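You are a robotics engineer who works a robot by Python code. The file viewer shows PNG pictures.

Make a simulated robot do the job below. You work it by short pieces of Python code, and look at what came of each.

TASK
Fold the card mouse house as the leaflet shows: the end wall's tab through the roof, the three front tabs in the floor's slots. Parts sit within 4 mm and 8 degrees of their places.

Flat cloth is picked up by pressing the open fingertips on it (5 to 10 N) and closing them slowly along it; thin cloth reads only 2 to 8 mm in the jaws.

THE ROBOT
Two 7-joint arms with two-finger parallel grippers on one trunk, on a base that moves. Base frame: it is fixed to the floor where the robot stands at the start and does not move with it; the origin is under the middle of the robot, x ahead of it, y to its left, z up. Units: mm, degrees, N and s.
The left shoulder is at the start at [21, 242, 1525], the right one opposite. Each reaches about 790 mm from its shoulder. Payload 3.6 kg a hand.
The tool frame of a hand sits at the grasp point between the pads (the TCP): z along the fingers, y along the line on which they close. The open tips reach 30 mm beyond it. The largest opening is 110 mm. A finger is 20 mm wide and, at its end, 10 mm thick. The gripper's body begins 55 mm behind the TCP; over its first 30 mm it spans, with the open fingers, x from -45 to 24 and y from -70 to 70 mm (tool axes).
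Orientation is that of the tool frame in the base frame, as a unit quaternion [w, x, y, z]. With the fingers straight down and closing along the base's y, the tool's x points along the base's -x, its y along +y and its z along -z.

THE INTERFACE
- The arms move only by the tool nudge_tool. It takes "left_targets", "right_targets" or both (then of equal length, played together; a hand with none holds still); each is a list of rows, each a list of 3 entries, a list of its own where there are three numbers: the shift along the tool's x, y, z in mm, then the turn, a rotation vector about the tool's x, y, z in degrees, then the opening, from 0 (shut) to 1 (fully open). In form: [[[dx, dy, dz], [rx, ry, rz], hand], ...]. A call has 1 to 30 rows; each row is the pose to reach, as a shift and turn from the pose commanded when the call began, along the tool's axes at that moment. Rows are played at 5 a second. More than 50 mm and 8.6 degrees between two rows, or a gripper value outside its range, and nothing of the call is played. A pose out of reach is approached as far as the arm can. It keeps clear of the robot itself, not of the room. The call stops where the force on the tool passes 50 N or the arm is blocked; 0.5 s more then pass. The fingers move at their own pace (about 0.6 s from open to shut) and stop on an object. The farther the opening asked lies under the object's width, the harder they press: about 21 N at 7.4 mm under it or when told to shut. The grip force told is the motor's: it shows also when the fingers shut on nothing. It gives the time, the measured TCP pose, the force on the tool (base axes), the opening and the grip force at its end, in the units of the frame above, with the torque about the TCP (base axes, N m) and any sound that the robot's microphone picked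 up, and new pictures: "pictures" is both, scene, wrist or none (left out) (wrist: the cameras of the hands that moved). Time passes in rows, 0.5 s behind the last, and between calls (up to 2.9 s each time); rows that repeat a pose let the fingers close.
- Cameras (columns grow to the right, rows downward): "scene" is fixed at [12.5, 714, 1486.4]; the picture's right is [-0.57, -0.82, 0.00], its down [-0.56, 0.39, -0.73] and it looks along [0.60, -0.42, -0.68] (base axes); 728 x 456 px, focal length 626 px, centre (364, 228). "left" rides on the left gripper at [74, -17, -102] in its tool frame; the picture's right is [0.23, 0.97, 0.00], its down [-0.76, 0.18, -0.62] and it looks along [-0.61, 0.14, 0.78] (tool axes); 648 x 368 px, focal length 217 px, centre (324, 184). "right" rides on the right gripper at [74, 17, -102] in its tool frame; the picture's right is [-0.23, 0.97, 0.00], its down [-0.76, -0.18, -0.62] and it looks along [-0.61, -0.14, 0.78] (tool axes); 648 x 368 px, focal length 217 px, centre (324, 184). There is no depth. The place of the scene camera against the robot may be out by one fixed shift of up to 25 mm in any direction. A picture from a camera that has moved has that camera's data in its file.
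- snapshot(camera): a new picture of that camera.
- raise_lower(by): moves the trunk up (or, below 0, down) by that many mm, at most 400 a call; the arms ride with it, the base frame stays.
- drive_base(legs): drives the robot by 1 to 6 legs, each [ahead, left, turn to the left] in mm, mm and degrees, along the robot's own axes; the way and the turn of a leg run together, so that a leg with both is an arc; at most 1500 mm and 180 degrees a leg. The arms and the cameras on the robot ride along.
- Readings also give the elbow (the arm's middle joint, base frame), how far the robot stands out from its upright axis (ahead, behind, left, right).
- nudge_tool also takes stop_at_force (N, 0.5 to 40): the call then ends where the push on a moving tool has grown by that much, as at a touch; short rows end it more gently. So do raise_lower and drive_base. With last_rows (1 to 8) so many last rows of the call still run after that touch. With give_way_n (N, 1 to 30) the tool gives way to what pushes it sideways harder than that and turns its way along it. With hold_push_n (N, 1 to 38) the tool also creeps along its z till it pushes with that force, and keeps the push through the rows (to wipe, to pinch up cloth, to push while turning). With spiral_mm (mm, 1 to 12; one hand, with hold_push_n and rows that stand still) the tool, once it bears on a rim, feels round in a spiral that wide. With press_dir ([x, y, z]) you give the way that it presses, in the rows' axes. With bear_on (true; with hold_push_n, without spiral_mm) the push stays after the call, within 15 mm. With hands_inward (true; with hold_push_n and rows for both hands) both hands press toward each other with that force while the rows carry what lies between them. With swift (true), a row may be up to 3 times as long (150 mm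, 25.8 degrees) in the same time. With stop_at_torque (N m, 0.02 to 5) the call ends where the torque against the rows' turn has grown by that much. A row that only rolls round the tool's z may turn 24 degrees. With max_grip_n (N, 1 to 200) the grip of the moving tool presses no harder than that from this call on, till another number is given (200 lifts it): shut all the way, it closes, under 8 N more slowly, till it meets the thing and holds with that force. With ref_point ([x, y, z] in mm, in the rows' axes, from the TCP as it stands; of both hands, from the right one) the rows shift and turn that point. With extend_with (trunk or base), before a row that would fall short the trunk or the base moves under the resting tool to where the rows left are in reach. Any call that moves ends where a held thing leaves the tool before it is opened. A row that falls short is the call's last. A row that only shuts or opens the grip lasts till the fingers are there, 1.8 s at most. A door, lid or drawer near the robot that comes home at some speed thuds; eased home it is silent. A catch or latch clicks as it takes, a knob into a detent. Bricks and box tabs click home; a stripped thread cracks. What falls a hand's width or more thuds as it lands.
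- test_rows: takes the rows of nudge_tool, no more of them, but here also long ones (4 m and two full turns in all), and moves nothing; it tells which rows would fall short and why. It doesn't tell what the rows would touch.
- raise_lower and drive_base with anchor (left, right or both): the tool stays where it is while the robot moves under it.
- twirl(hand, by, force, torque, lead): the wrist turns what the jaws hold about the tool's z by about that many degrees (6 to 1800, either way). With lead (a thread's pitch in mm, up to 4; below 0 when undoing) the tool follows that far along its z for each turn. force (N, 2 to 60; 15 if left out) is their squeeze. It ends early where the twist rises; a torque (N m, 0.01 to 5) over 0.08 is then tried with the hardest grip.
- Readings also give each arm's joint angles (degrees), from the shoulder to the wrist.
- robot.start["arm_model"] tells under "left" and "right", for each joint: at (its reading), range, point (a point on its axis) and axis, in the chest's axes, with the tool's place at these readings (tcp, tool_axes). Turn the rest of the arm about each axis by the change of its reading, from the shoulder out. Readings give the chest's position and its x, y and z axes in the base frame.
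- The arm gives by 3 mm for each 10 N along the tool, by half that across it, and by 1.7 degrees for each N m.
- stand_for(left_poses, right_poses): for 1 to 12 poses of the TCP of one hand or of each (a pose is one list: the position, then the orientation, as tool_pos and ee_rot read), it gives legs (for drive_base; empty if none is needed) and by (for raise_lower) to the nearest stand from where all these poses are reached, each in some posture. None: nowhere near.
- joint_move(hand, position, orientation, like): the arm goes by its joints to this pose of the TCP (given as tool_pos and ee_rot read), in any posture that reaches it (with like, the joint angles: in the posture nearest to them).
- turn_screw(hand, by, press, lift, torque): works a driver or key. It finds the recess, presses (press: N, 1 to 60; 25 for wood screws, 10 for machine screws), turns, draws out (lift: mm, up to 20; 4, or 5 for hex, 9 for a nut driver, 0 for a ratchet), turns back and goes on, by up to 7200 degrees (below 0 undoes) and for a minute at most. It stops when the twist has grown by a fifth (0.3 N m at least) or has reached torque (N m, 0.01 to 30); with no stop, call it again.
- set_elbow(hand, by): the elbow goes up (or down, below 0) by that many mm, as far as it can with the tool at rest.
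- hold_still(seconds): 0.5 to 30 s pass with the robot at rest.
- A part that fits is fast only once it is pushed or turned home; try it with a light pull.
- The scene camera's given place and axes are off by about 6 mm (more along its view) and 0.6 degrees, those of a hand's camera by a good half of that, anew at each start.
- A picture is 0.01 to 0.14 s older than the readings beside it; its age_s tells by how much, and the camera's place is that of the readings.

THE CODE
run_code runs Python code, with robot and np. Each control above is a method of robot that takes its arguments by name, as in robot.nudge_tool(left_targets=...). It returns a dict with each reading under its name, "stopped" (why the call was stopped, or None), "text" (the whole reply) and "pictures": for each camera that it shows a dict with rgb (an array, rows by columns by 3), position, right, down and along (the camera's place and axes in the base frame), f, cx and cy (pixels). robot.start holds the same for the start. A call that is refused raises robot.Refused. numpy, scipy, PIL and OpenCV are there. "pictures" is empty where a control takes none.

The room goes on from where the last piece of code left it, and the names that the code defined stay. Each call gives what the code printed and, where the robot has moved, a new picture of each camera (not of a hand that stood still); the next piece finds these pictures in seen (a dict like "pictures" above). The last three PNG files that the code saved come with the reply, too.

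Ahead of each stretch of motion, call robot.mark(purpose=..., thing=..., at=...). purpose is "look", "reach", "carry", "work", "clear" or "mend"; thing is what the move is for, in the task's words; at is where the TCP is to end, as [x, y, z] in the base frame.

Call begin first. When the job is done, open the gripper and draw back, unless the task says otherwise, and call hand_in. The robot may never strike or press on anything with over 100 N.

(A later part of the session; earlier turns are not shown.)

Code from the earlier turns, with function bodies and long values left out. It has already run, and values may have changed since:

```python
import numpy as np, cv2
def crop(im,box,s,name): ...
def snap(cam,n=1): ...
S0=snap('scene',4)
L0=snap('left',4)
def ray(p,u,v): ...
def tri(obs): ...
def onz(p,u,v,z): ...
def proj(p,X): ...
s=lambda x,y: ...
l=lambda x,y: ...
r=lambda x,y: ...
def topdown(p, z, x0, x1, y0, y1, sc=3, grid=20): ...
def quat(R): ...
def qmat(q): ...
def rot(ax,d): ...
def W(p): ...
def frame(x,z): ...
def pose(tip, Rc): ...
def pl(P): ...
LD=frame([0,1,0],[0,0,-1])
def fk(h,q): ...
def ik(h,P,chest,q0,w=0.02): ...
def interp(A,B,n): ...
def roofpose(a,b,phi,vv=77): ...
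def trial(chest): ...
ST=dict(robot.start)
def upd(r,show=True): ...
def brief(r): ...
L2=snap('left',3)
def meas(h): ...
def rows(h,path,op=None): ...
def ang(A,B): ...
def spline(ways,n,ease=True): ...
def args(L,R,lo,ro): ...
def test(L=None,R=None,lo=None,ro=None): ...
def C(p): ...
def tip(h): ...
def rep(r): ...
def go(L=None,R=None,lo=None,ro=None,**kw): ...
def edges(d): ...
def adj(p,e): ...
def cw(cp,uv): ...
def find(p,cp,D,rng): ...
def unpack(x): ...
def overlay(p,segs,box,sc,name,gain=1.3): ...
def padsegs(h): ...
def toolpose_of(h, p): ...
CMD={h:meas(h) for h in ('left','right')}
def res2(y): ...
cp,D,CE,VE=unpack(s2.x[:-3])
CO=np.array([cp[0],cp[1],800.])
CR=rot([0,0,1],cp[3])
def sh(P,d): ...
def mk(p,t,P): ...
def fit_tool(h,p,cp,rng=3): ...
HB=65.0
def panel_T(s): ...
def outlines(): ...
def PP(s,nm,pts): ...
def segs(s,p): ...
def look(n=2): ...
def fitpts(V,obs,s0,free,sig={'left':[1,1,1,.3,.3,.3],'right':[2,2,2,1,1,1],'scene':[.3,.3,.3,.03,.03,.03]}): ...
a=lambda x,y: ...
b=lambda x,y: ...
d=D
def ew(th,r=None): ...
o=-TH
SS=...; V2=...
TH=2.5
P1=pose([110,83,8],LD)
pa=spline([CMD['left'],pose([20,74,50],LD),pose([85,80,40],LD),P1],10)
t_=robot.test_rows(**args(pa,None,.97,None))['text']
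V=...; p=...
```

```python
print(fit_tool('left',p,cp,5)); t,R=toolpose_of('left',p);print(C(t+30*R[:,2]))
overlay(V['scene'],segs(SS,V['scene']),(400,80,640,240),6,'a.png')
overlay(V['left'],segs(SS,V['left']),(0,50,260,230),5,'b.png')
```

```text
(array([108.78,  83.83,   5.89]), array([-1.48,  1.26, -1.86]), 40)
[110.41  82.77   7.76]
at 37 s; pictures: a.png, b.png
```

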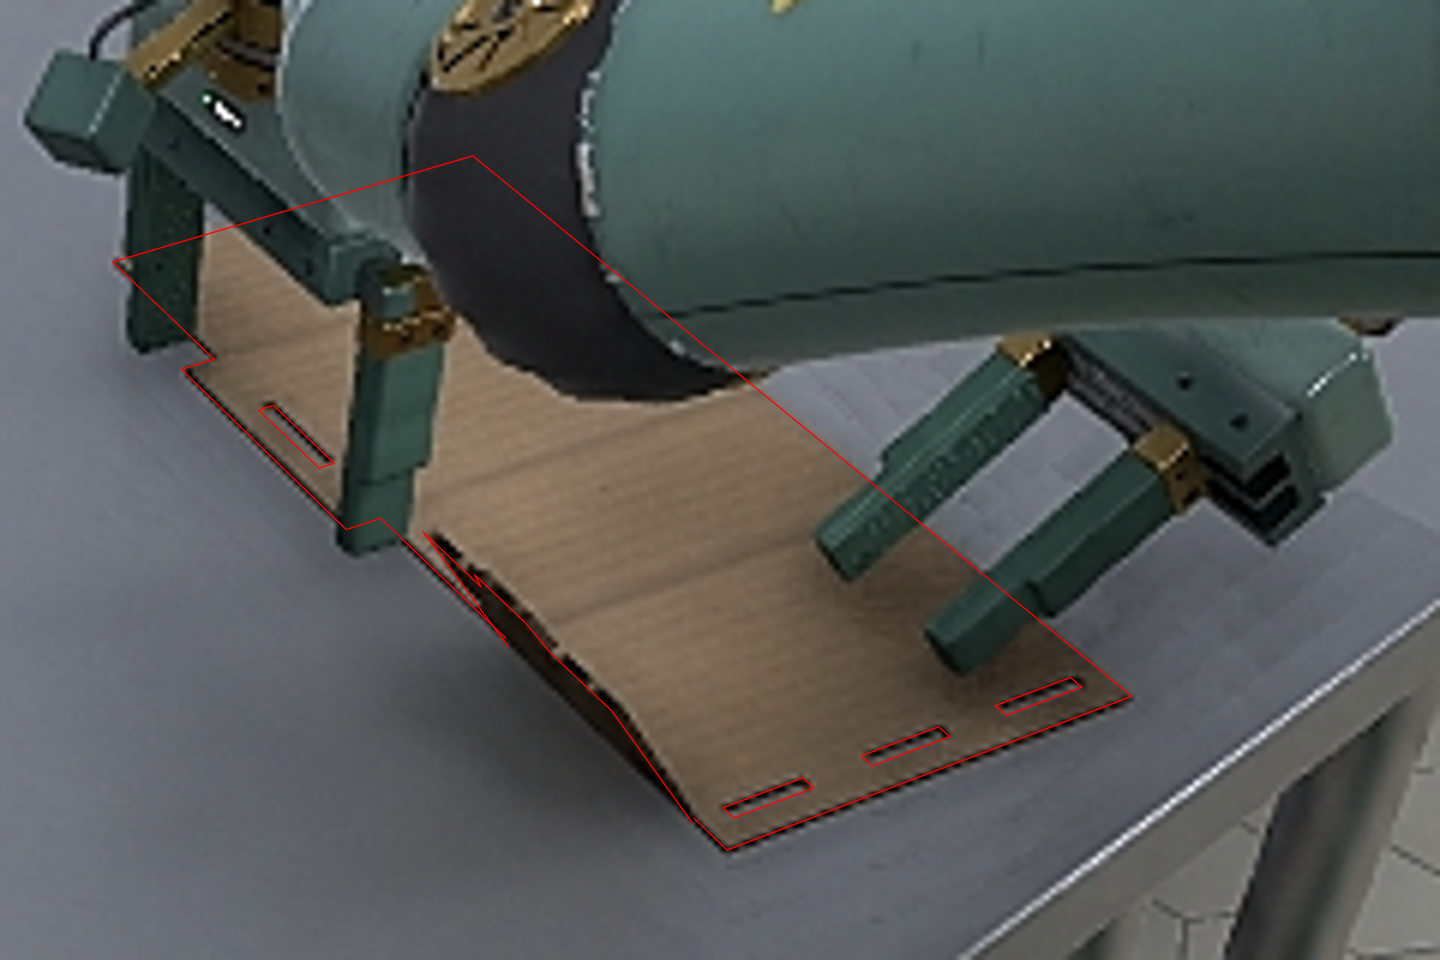

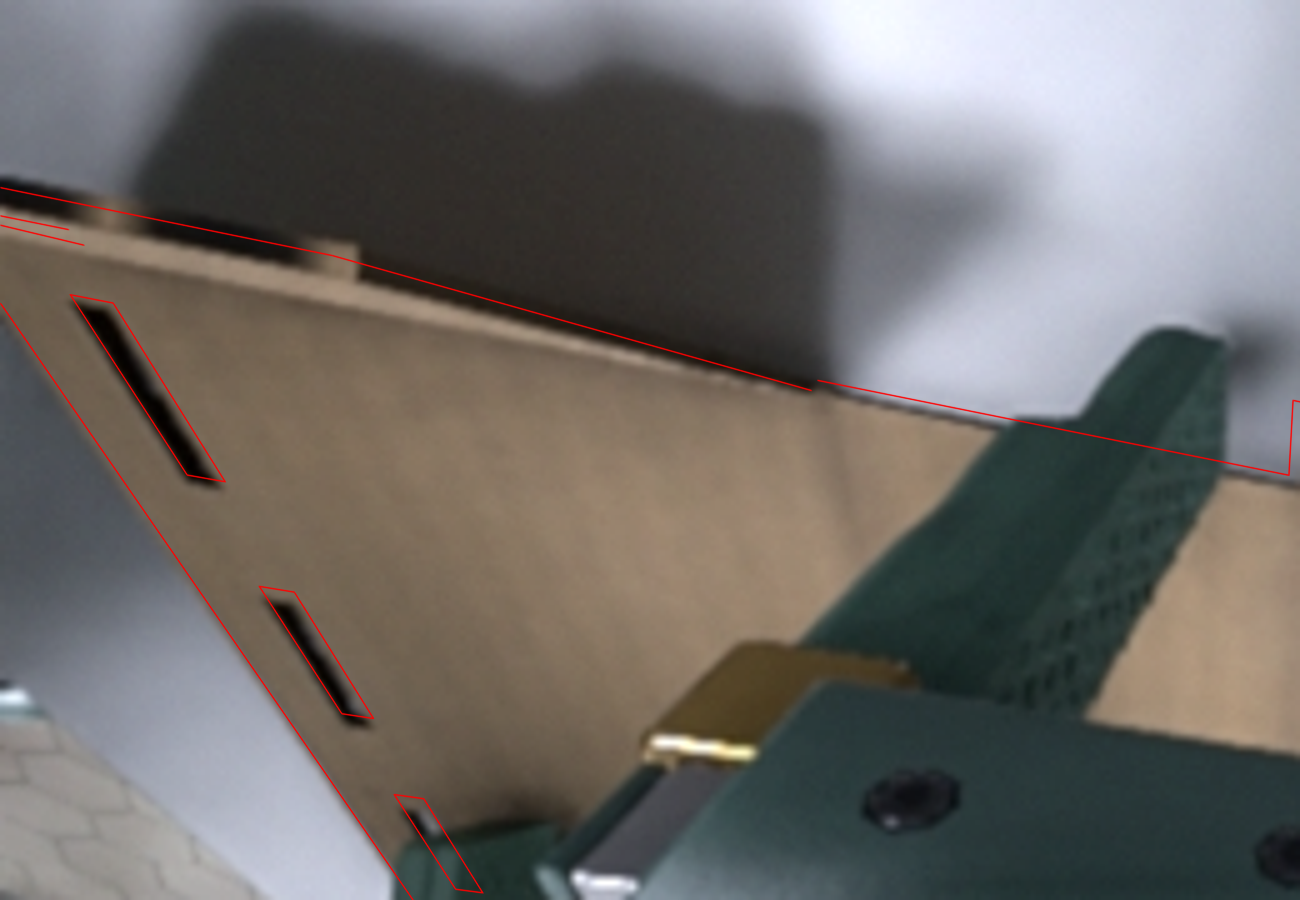

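```python
CMD['left']=pose([108.9,83.6,6.5],LD)
mk('reach','roof overhang (to lift the back wall)',pose([110,82.2,0],LD))
r_=go(L=[pose([110,82.2,z],LD) for z in (4,2.2,1.2,.5,0,-.5,-1,-1.5,-2,-2.5,-3,-3.5,-4)],stop_at_force=3)
p=snap('left',2);f_=fit_tool('left',p,cp,5);print(f_)
if f_[0][2]<1.3:
    CMD['left']=pose(f_[0],LD)
    go(L=[CMD['left']]*3,lo=.74,max_grip_n=8)
    p=snap('left',2);print(fit_tool('left',p,cp,5))
crop(p['rgb'],(180,80,460,230),5,'a.png')
```

```text
STOPPED stopped in row 11 (left hand): the force on the tool changed by as much as was asked; the commanded pose now lies on the row's line, as far along as the tool got
>> left joints allow a turn about the tool's z of: [140.0, -210.0]
>> stopped in row 11 (left hand): the force on the tool changed by as much as was asked; the commanded pose now lies on the row's line, as far along as the tool got
left tip [110.76  81.77   0.  ] F [ 0.22 -0.17  0.  ] M [-0.01 -0.02  0.01] w 106.2 0.0 err [0. 0. 0.] 0.0 
    q [  60.    8.  -59.   48.   78. -100.  -33.] elb [ 454.  194. 1077.]
right tip [-44.14 -27.63  10.16] F [ 0.1   0.01 14.1 ] M [0.26 0.05 0.02] w 37.9 0.0 err [ 2.15 -0.83  2.  ] 1.4 
    q [ 26.  24. -53.  92.  86. -51. 140.] elb [ 311. -412.  977.]
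(array([109.45,  82.35,  -0.77]), array([-1.75,  1.05, -0.61]), 43)
>> left joints allow a turn about the tool's z of: [140.0, -210.0]
left tip [111.15  82.26   0.3 ] F [ 0.15 -0.38  0.1 ] M [ 0.   -0.02  0.01] w 89.2 8.0 err [ 1.66 -0.13  1.07] 0.3 
    q [  60.    8.  -59.   48.   78. -100.  -33.] elb [ 454.  194. 1077.]
right tip [-44.04 -27.62  10.16] F [-0.27 -0.24 13.5 ] M [0.31 0.08 0.01] w 38.0 0.0 err [ 2.25 -0.82  2.  ] 1.4 
    q [ 26.  24. -53.  92.  86. -51. 140.] elb [ 311. -412.  977.]
(array([113.6 ,  83.83,   1.47]), array([2.43, 1.69, 1.18]), 35)
at 42 s; pictures: scene, left, a.png
```

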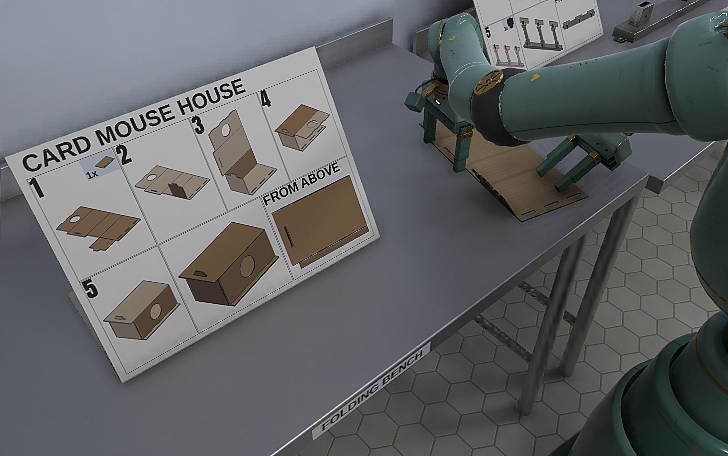

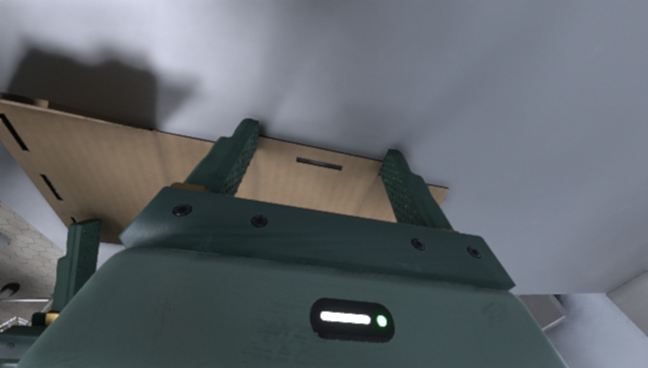

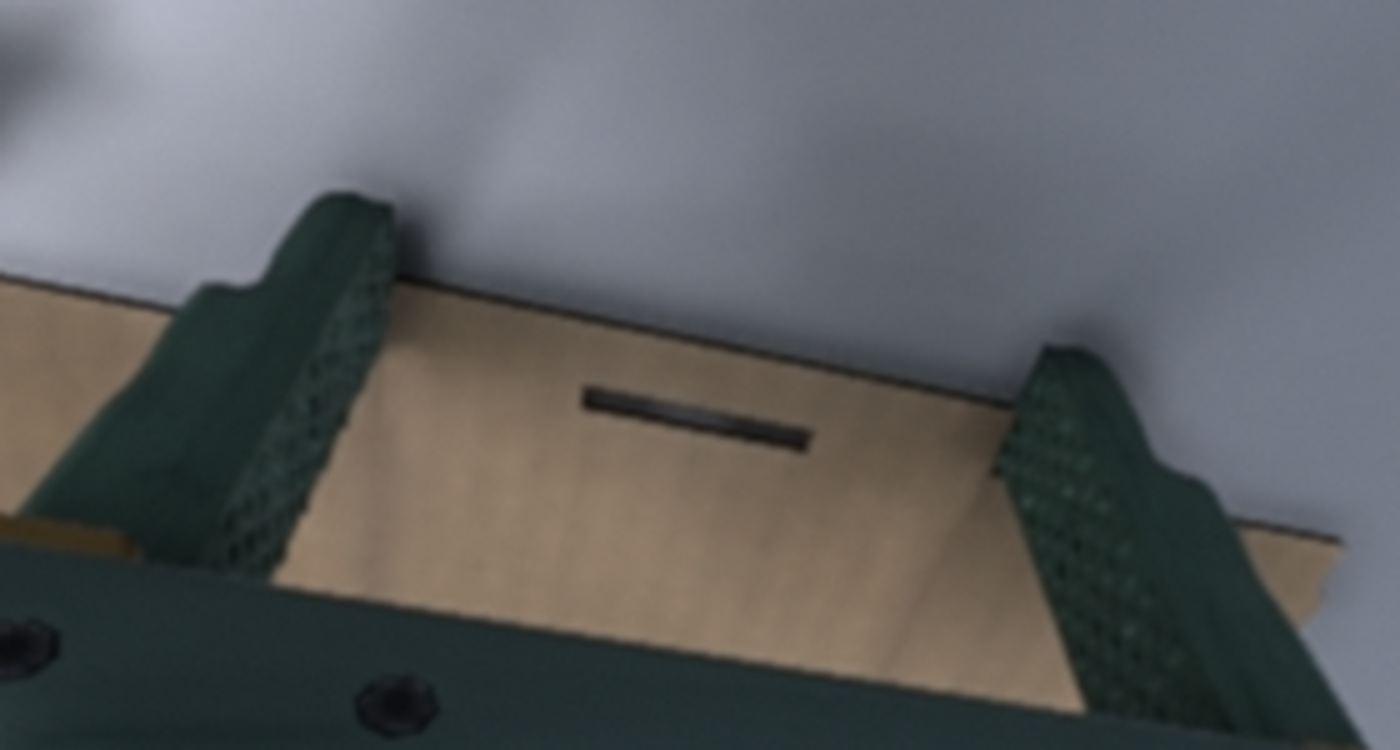

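```python
D['b']=65.;D['r']=155.
CMD['left']=pose([110,82.4,-.2],LD)
def rp_(a,b):
    Ra=rot([0,-1,0],a);Rb=rot([0,-1,0],a+b)
    return pose(np.array([0,0,.6])+Ra@[65,0,0]+Rb@[45,82.4,-.8],Rb@LD)
pa=[rp_(a_,a_*12/43) for a_ in (1.5,4,8,13,18,23,28,33,37,40,42,43)]
t_=robot.test_rows(**args(pa,None,None,None))['text'];print(t_)
if t_.startswith('every'):
    mk('work','back wall',pa[-1]);go(L=pa)
    V=look(1);SS[4:6]=43,12
    overlay(V['scene'],segs(SS,V['scene']),(400,30,640,240),5,'a.png')
    overlay(V['right'],segs(SS,V['right']),(200,0,648,300),3,'b.png')
```

```text
every row is in reach
STOPPED stopped in row 11 (left hand): the held thing left the tool; the commanded pose is now the measured one
>> left joints allow a turn about the tool's z of: [230.0, -150.0]
>> stopped in row 11 (left hand): the held thing left the tool; the commanded pose is now the measured one
left tip [78.62 82.05 78.2 ] F [ 1.04 -0.27 -0.2 ] M [ 0.01 -0.02  0.01] w 81.6 0.0 err [0. 0. 0.] 0.0 
    q [ 37.  34. -63. 109.  20. -77.  -5.] elb [ 344.  328. 1018.]
right tip [-44.17 -27.65  10.12] F [ 0.16  0.32 14.5 ] M [0.28 0.08 0.  ] w 37.8 0.1 err [ 2.15 -0.83  2.  ] 1.3 
    q [ 26.  24. -53.  92.  86. -51. 140.] elb [ 311. -412.  977.]
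at 44 s; pictures: scene, left, a.png, b.png
```

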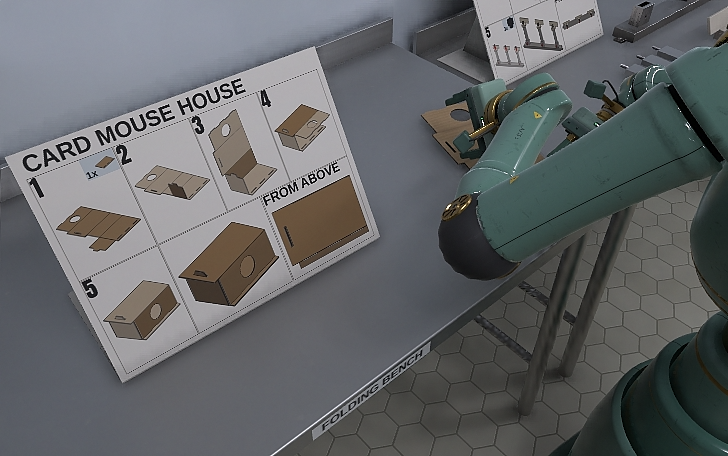

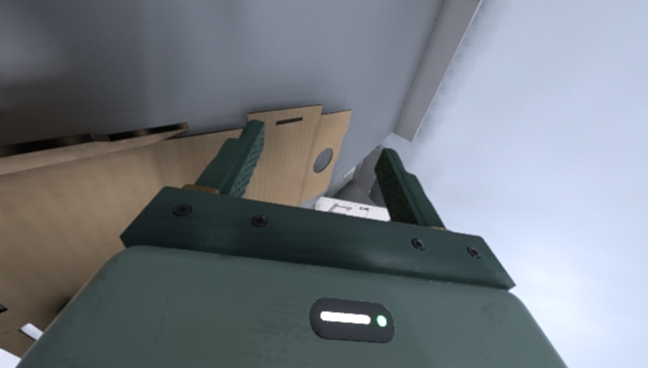

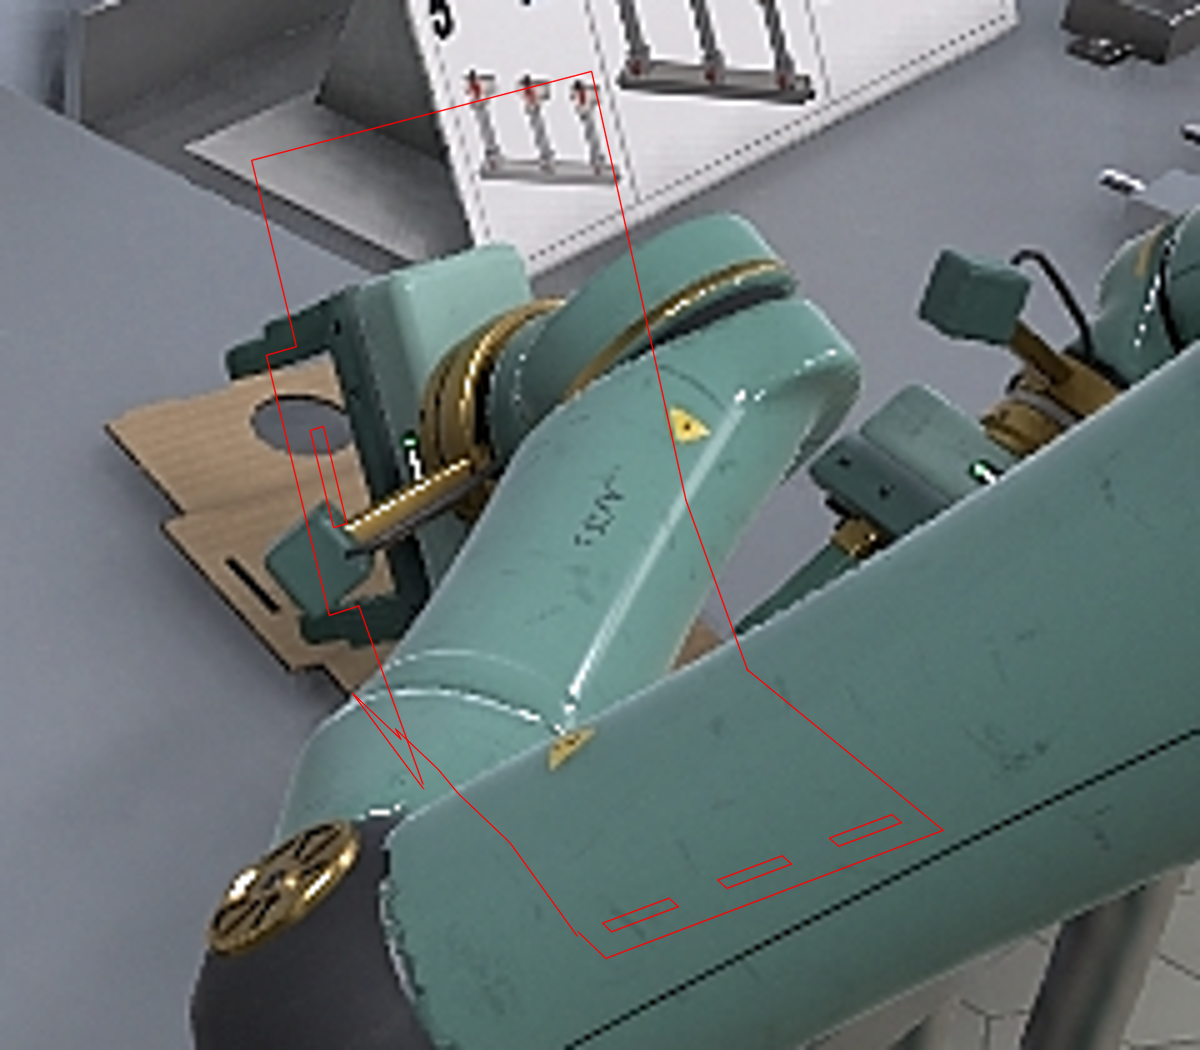

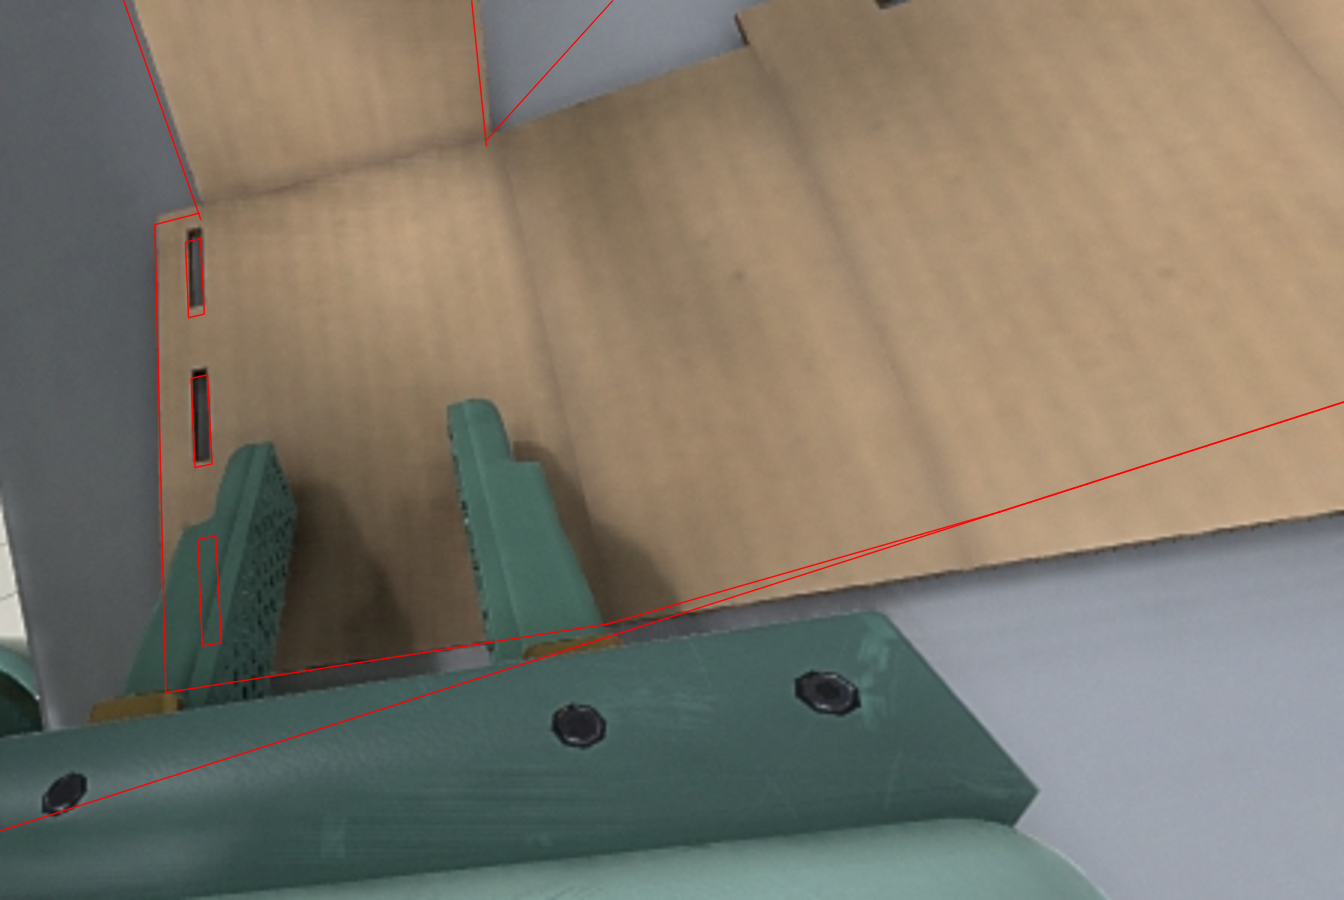

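```python
V=look(2);SS[4:7]=6,-2,0
overlay(V['left'],segs(SS,V['left']),(140,80,400,220),6,'a.png')
overlay(V['scene'],segs(SS,V['scene']),(400,80,520,190),9,'b.png')
```

```text
at 44 s; pictures: a.png, b.png
```

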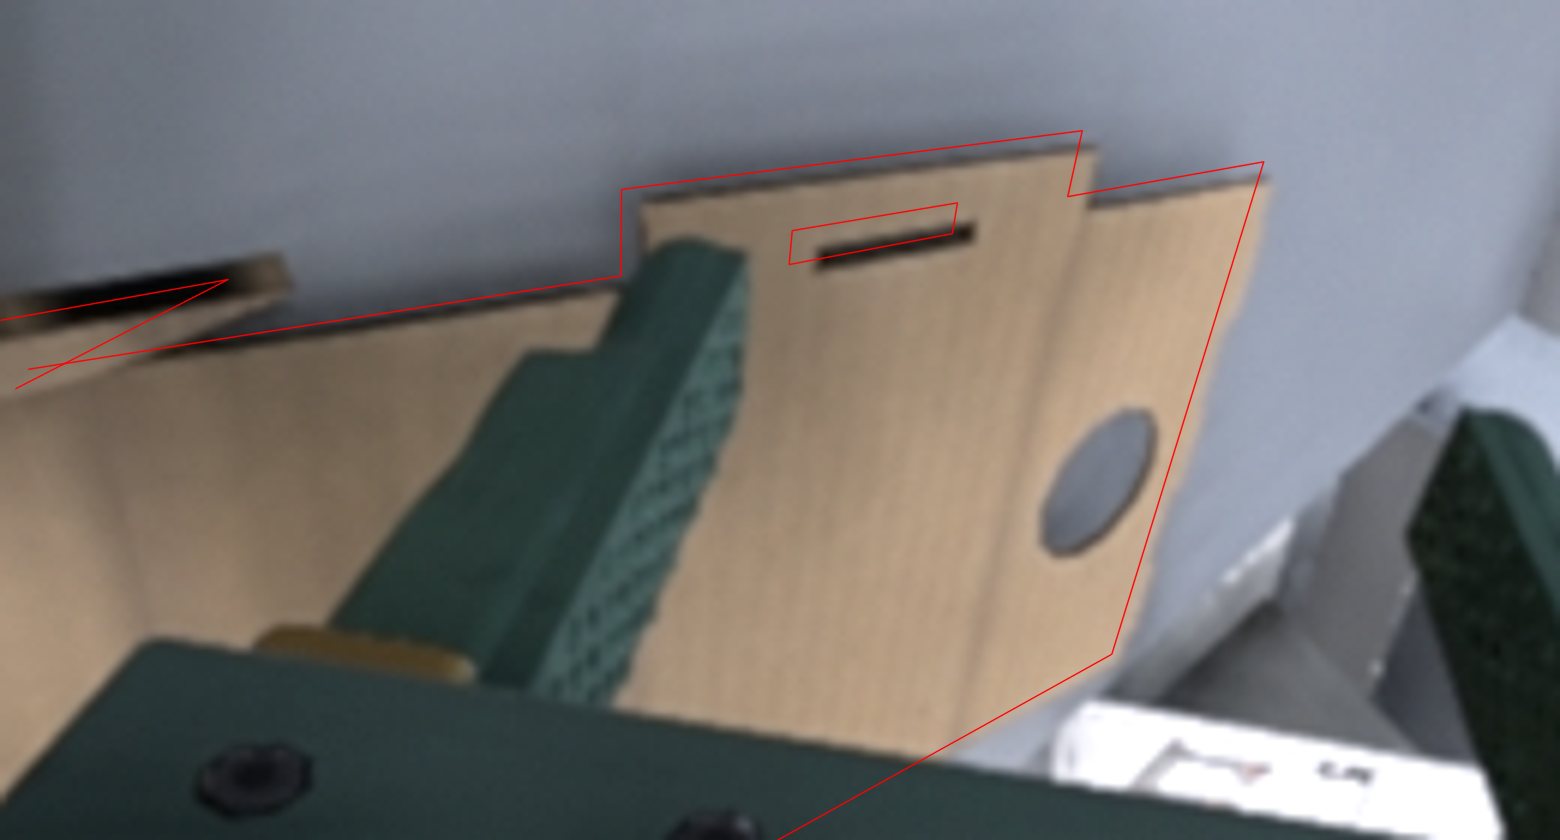

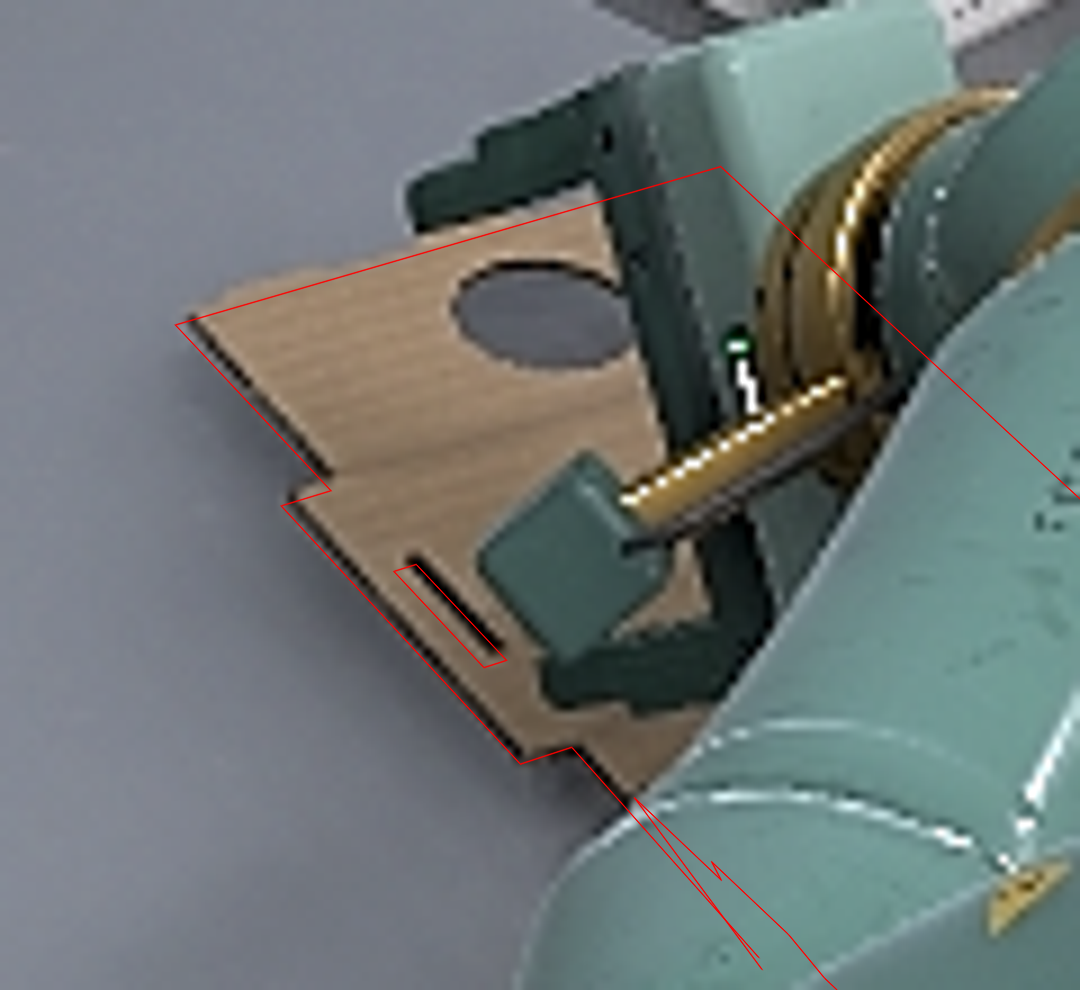

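```python
a=lambda x,y:np.array([x,y])/6+[140,80]
c_=lambda x,y:np.array([x,y])/9+[400,80]
b=lambda x,y:np.array([x,y])/3+[200,0]
SS,V2=fitpts(V,[('left','roof',(65,82.1),a(646,208)),('left','roof',(155,82.1),a(1099,152)),('left','roof',(155,70.1),a(1087,211)),('left','front',(218,70.1),a(1272,185)),('left','end',(d['e1'],d['eh']),a(295,288)),('left','roof',(126.5,67.3),a(975,244)),
('scene','front',(218,70.1),c_(194,315)),('scene','roof',(155,70.1),c_(336,478)),('scene','roof',(155,82.1),c_(293,493)),('scene','roof',(65,82.1),c_(528,755)),('scene','roof',(65,70.1),c_(582,742)),
('right','floor',(d['lip'],70.1),b(157,217)),('right','roof',(65,82.1),b(738,13)),('right','roof',(65,70.1),b(750,47)),('right','floor',(d['e1'],70.1),b(491,134)),('right','floor',(d['fs0'],60.5),b(188,231)),('right','floor',(d['fs0'],-13.5),b(194,462)),('right','back',(65,-70.1),b(970,570))],SS,[0,1,2,3,4,5,6])
print(C(PP(SS,'roof',[(65,82),(155,82)])),C(PP(SS,'front',[(218,70)])))
overlay(V2['left'],segs(SS,V2['left']),(0,80,400,368),4,'a.png')
overlay(V2['right'],segs(SS,V2['right']),(200,0,648,300),3,'b.png')
```

```text
state [ 1.47 -1.91 -0.73 55.45  5.82 -1.07 -1.11] sd [0.86 0.91 0.25 0.57 0.54 0.78 0.88] maxres px 0.95 {'left': array([-0.92,  0.24, -0.28, -0.04, -0.23, -0.03]), 'right': array([ 0.12,  1.2 ,  1.1 , -0.1 ,  0.31, -0.09]), 'scene': array([-0.07, -0.08,  0.  ,  0.02, -0.01, -0.  ])}
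[[ 67.07  79.26   8.39]
 [156.75  78.12  15.85]] [[219.49  65.33  19.86]]
at 44 s; pictures: a.png, b.png
```

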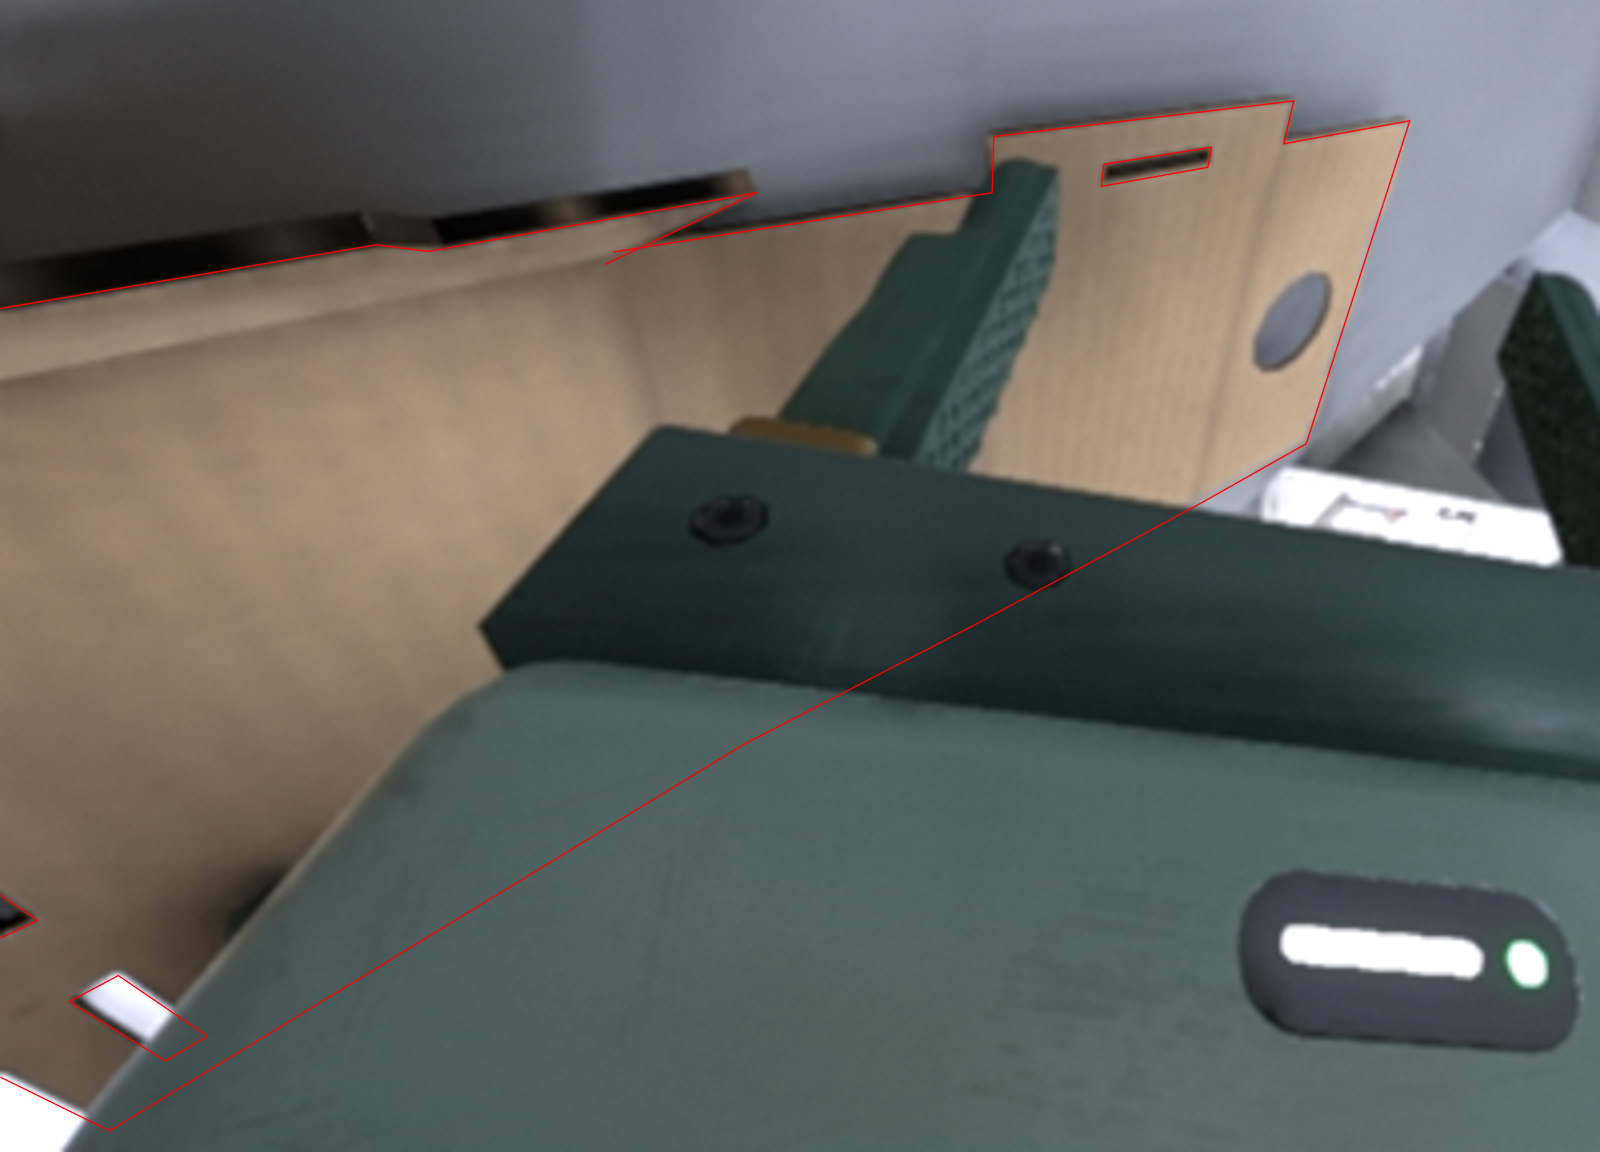

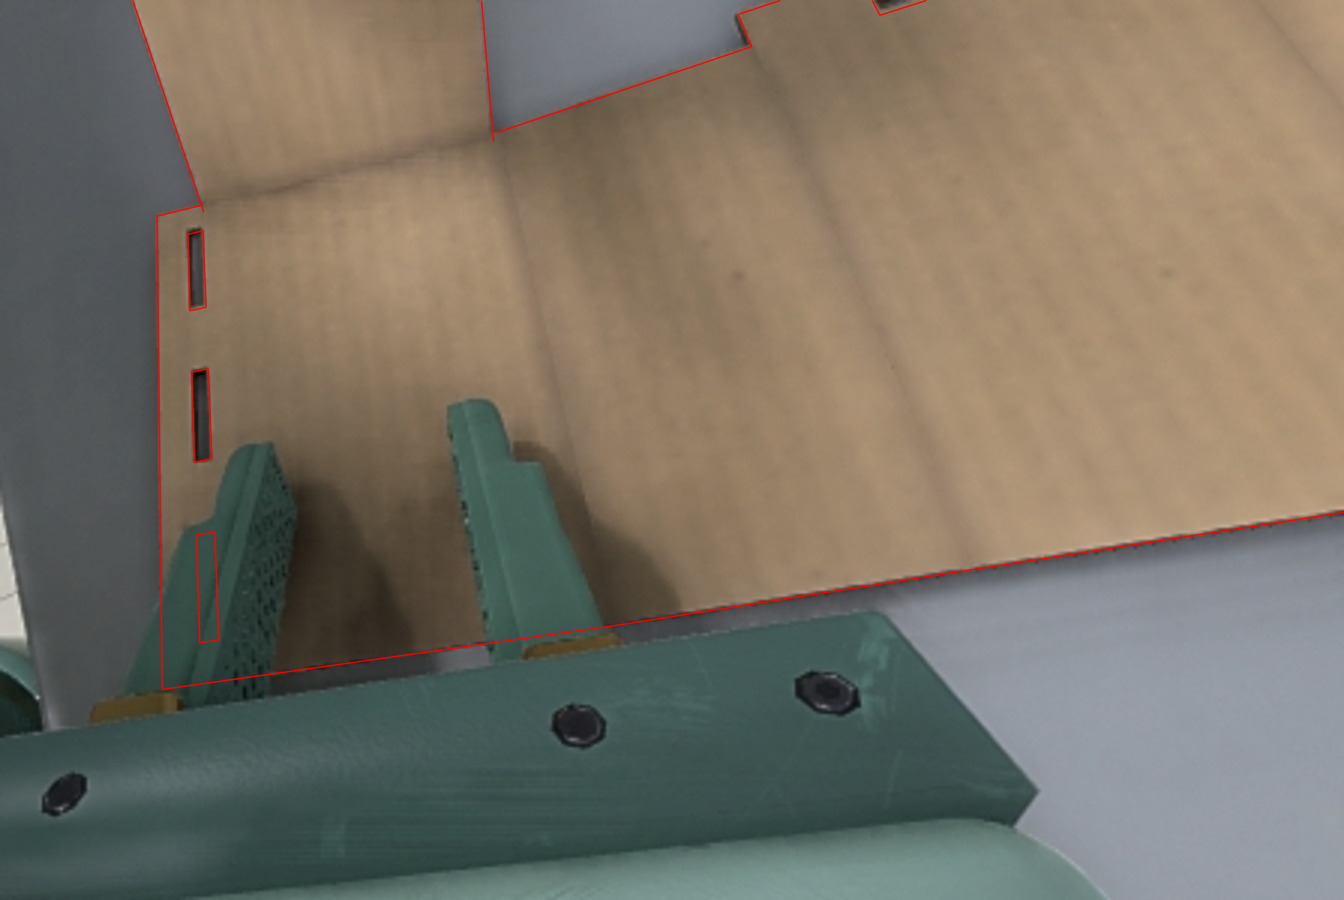

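```python
def rebase():
    global CO,CR
    CO=W([SS[0],SS[1],0]);CR=CR@rot([0,0,1],SS[2]);SS[:3]=0
rebase();print(CO,SS)
def LR(p,psi,roll=0):
    c,s=np.cos(np.radians(p)),np.sin(np.radians(p))
    return rot([0,0,1],psi)@rot([0,-1,0],roll)@frame([1,0,0],[0,-c,-s])
def at(pt,off,R): return pose(np.array(pt,float)-R@np.array(off,float),R)   # off: from tip centre, tool axes
def rpt(a,b,s,v,n=-2.5): return C(PP([0,0,0,90,a,b,0],'roof',(s,v,n))[0])
R_in=LR(25,40)
e0=rpt(SS[4],SS[5],144,82.1);print(e0)
dirh=R_in[:,2]*[1,1,0];dirh/=np.linalg.norm(dirh)
def ins(dep,z): return at([e0[0]+dirh[0]*dep,e0[1]+dirh[1]*dep,z],[-9.6,-55.5,0],R_in)
CMD['left']=meas('left')
app=spline([CMD['left'],at([112,104,30],[-9.6,-55.5,0],LR(28,52)),ins(-10,14)],11)
def a_of(b,r=75): return b*(r+65*np.cos(np.radians(b)))/r
def lift(b):
    a=a_of(b);th=a+b
    return at(rpt(a,b,144,82.1),[-9.6,-55.5,-np.interp(th,[10,90],[24,22])],LR(25,np.interp(th,[10,85],[40,4])))
lf=[lift(b_) for b_ in np.linspace(5,34,12)]
LEAF=np.array([[591,281,800],[559,708,800],[716,720,1058],[748,293,1058.]])
g=np.linspace(0,1,40);LP=(LEAF[0]+g[:,None,None]*(LEAF[1]-LEAF[0])+g[None,:,None]*(LEAF[3]-LEAF[0])).reshape(-1,3)
def chk(path,h='left',step=1):
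    A=np.array(ST['chest axes']).T;ch=np.array(ST['chest position']);q=np.array(ST[h+'_joint angles'])
    for i,P in enumerate(path):
        q,e=ik(h,(A.T@(P[0]-ch),A.T@P[1]),np.zeros(3),q);_,_,pts,axs=fk(h,q);pts=pts@A.T+ch;axs=axs@A.T
        kn=pts[5]+75*axs[5]*np.sign(axs[5]@-P[1][:,2]);kn2=2*pts[5]-kn
        ds=lambda X:int(np.linalg.norm(LP-X,axis=1).min())
        if i%step==0 or i==len(path)-1: print(i,q.round(0),round(e,1),'elb',pts[3].round(0),'wr',pts[5].round(0),'kn',kn.round(0),'leaflet: wr',ds(pts[5]),'kn',ds(kn),'fore',min(ds(pts[4]+(pts[5]-pts[4])*t) for t in g[::5]))
chk([CMD['left']]+app+[ins(-10,9),ins(8,9)]+lf,step=2)
test(app+[ins(-10,9),ins(8,9)]+lf,None,1)
```

```text
[584.4   -8.35 800.  ] [ 0.    0.    0.   55.45  5.82 -1.07 -1.11]
[143.5   82.1   12.45]
0 [ 37.  34. -63. 109.  20. -77.  -5.] 0.0 elb [ 344.  330. 1019.] wr [ 500.   86. 1014.] kn [430.  89. 986.] leaflet: wr 275 kn 304 fore 252
2 [ 40.  38. -65. 107.  19. -64. -11.] 0.0 elb [ 347.  350. 1036.] wr [ 511.  113. 1009.] kn [442. 116. 980.] leaflet: wr 248 kn 277 fore 236
4 [ 44.  42. -69. 103.  19. -46. -21.] 0.0 elb [ 354.  368. 1058.] wr [ 532.  146. 1002.] kn [462. 150. 973.] leaflet: wr 209 kn 240 fore 207
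6 [ 54.  45. -79.  94.  23. -23. -36.] 0.0 elb [ 375.  377. 1089.] wr [565. 182. 992.] kn [495. 185. 966.] leaflet: wr 160 kn 195 fore 162
8 [ 68.  42. -98.  82.  22.   1. -42.] 0.0 elb [ 410.  368. 1127.] wr [603. 209. 981.] kn [533. 220. 956.] leaflet: wr 115 kn 145 fore 119
10 [  73.   36. -107.   69.   16.   19.  -42.] 0.0 elb [ 434.  340. 1133.] wr [634. 216. 965.] kn [567. 235. 938.] leaflet: wr 86 kn 104 fore 90
12 [  72.   32. -109.   62.   13.   27.  -43.] 0.0 elb [ 442.  322. 1127.] wr [647. 216. 952.] kn [581. 238. 925.] leaflet: wr 77 kn 87 fore 79
14 [  75.   27. -112.   57.   12.   29.  -40.] 0.0 elb [ 457.  297. 1133.] wr [667. 192. 963.] kn [603. 219. 933.] leaflet: wr 98 kn 89 fore 94
16 [  81.   29. -117.   61.    8.   36.  -38.] 0.0 elb [ 463.  307. 1160.] wr [674. 201. 993.] kn [616. 237. 962.] leaflet: wr 92 kn 80 fore 91
18 [  86.   31. -121.   65.    3.   42.  -38.] 0.0 elb [ 465.  317. 1184.] wr [ 677.  209. 1019.] kn [623. 252. 989.] leaflet: wr 90 kn 79 fore 92
20 [  90.   33. -123.   69.   -1.   48.  -39.] 0.0 elb [ 463.  327. 1204.] wr [ 674.  215. 1041.] kn [ 626.  264. 1010.] leaflet: wr 93 kn 83 fore 97
22 [  94.   35. -126.   73.   -5.   53.  -40.] 0.0 elb [ 460.  336. 1219.] wr [ 669.  219. 1056.] kn [ 625.  273. 1027.] leaflet: wr 98 kn 90 fore 104
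24 [  96.   36. -127.   77.   -9.   57.  -42.] 0.0 elb [ 456.  344. 1231.] wr [ 660.  222. 1066.] kn [ 620.  279. 1038.] leaflet: wr 105 kn 99 fore 113
25 [  97.   38. -128.   82.   -9.   55.  -41.] 0.0 elb [ 450.  354. 1235.] wr [ 648.  224. 1069.] kn [ 608.  281. 1041.] leaflet: wr 113 kn 110 fore 122
every row is in reach
at 44 s; pictures: scene
```

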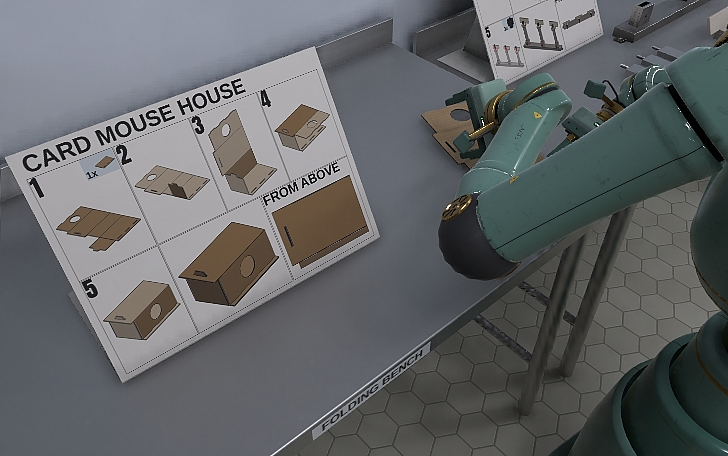

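```python
A=np.array(ST['chest axes']).T;ch=np.array(ST['chest position']);_,_,pts,axs=fk('left',np.array(ST['left_joint angles']));pts=pts@A.T+ch;axs=axs@A.T
p=V['scene'];tt=np.linspace(0,2*np.pi,40)
circ=lambda c,r:c+r*(np.outer(np.cos(tt),p['right'])+np.outer(np.sin(tt),p['down']))
print(tri([(adj(S0,CE['scene']),380,236.6),(adj(L2,CE['left']),417,152)]),tri([(adj(S0,CE['scene']),5.7,157.1),(adj(L0,CE['left']),553,341)]),onz(adj(S0,CE['scene']),1102/3.5,40+22/3.5,1058))
overlay(p,[pts[2:],circ(pts[5],60),[pts[5],pts[5]+75*axs[5]],LEAF[[0,1,2,3,0]]],(0,0,728,456),2.2,'a.png')
```

```text
(array([588.7, 284.4, 804.9]), [np.float64(0.6), np.float64(0.6)]) (array([ 706.6,  713.3, 1063.4]), [np.float64(0.8), np.float64(0.8)]) [ 748.14  289.75 1058.  ]
at 44 s; pictures: a.png
```

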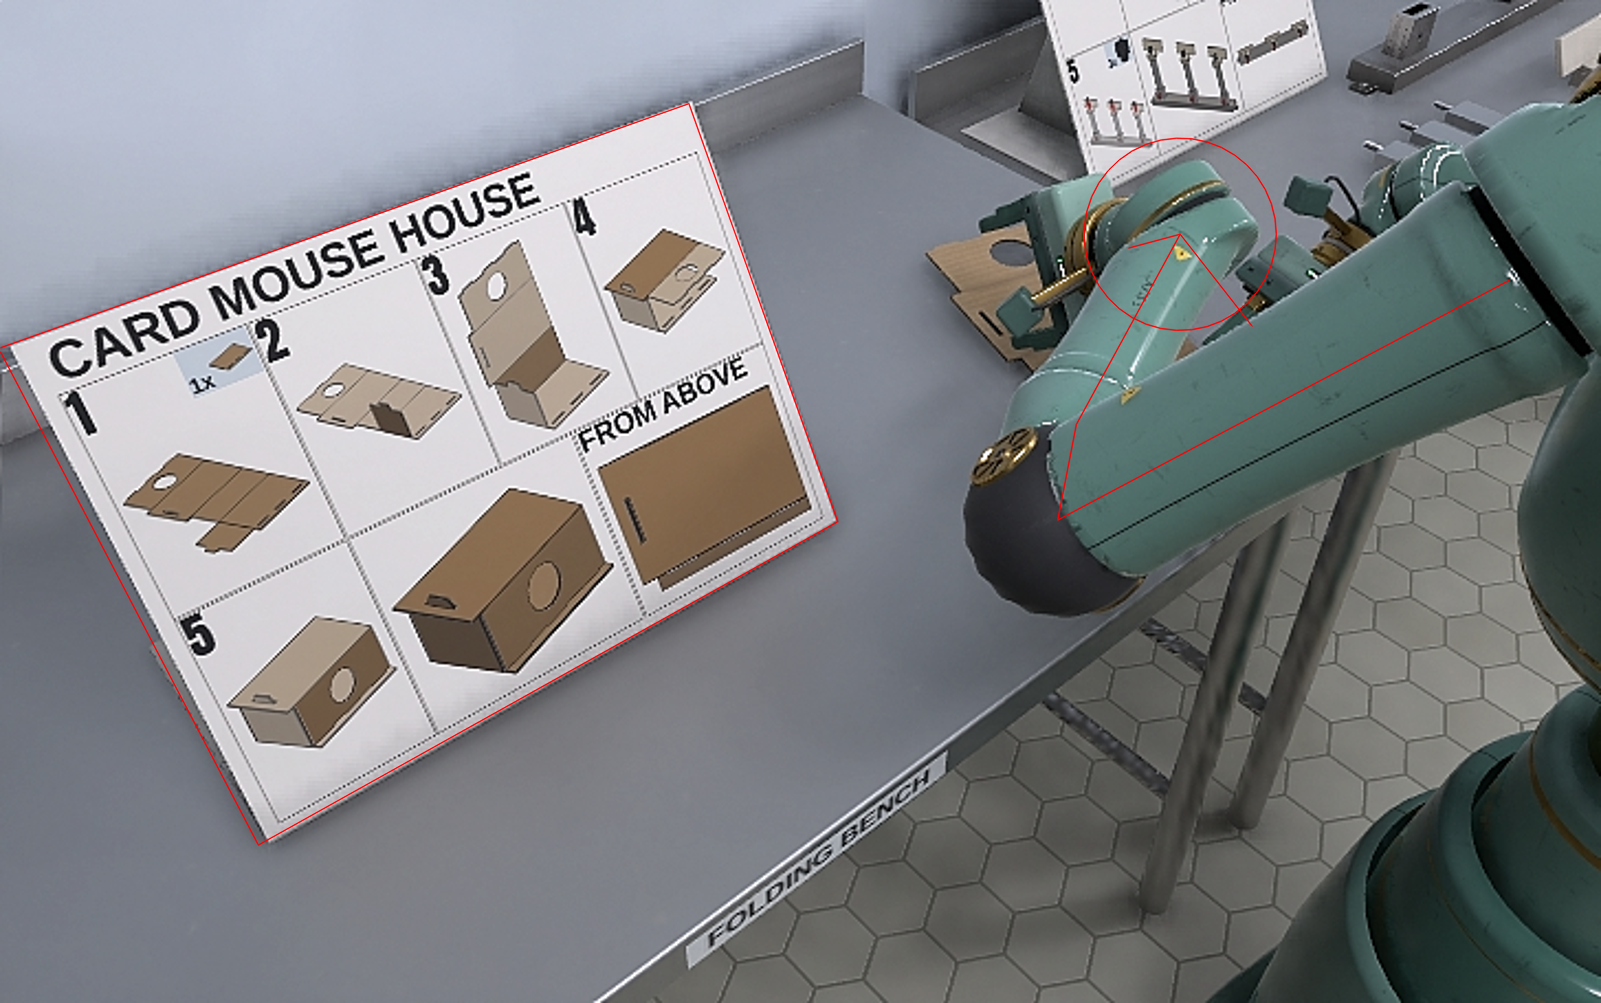

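```python
def boxes(w,h='left'):
    B={}
    for nm,s in (('f-',-1),('f+',1)):
        y0=w/2+.5
        B[nm]=((-9.7,9.7),sorted((s*y0,s*(y0+10))),(-28,0));B[nm+'2']=((-10.5,10.5),sorted((s*y0,s*(y0+17))),(-92,-28))
    B['body']=((-25,25),(-62,62),(-135,-85));B['plug']=((-45,-25),(-25,25),(-135,-90))
    cy=-17 if h=='left' else 17
    B['cam']=((58,105),(cy-22,cy+22),(-168,-118));return {k:np.array(v,float) for k,v in B.items()}
def cardpts(s):
    def g(u0,u1,v0,v1): return np.stack(np.meshgrid(np.linspace(u0,u1,int(abs(u1-u0)/2)+2),np.linspace(v0,v1,int(abs(v1-v0)/2)+2),[0,-TH]),-1).reshape(-1,3)
    return {'end':PP(s,'end',np.r_[g(-86.9,-1.5,69,133.4),g(-58,-31,133,144.4)]),'back':PP(s,'back',g(0,65,-70,70)),'roof':PP(s,'roof',g(65,155,-70,82.1)),'front':PP(s,'front',g(155,220.5,-70,70)),'floor':PP(s,'floor',g(-101.4,0,-70,70))}
def clear(P,w,s,h='left',lim=12):
    out={};t=P[0]+30*P[1][:,2];cps=cardpts(s)
    for bn,B in boxes(w,h).items():
        for cn,X in cps.items():
            q=np.abs((X-t)@P[1]-B.mean(1))-(B[:,1]-B[:,0])/2;dd=(np.linalg.norm(np.maximum(q,0),axis=1)+np.minimum(q.max(1),0)).min()
            if dd<lim: out[bn+'/'+cn]=round(float(dd),1)
        z=(t+np.stack(np.meshgrid(*B),-1).reshape(-1,3)@P[1].T)[:,2].min()-799.4
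        if z<lim: out[bn+'/table']=round(float(z),1)
    return out
R_in=LR(25,47);dirh=R_in[:,2]*[1,1,0];dirh/=np.linalg.norm(dirh)
app=spline([CMD['left'],at([112,100,46],[-9.6,-55.5,0],LR(28,56)),ins(-12,13)],11)
for P in app: print(clear(P,110,SS,lim=20))
chk(app,step=5);test(app,None,1)
```

```text
{'f-2/end': 2.5}
{'f-2/end': 4.8}
{'f-2/end': 10.3}
{'f-2/end': 15.9}
{}
{}
{}
{}
{}
{'f-/roof': 14.4, 'f-/table': 15.9}
{'f-/roof': 8.2, 'f-/table': 4.5, 'f-2/table': 10.0}
0 [ 38.  36. -63. 108.  20. -72.  -7.] 0.0 elb [ 346.  339. 1027.] wr [ 505.   97. 1015.] kn [435. 100. 986.] leaflet: wr 265 kn 294 fore 246
5 [ 52.  44. -75.  97.  24. -29. -33.] 0.0 elb [ 371.  376. 1083.] wr [ 561.  171. 1006.] kn [491. 173. 979.] leaflet: wr 176 kn 210 fore 176
10 [  68.   36. -102.   70.   21.   14.  -46.] 0.0 elb [ 427.  339. 1118.] wr [627. 205. 956.] kn [557. 217. 931.] leaflet: wr 96 kn 118 fore 97
every row is in reach
at 44 s; pictures: scene
```

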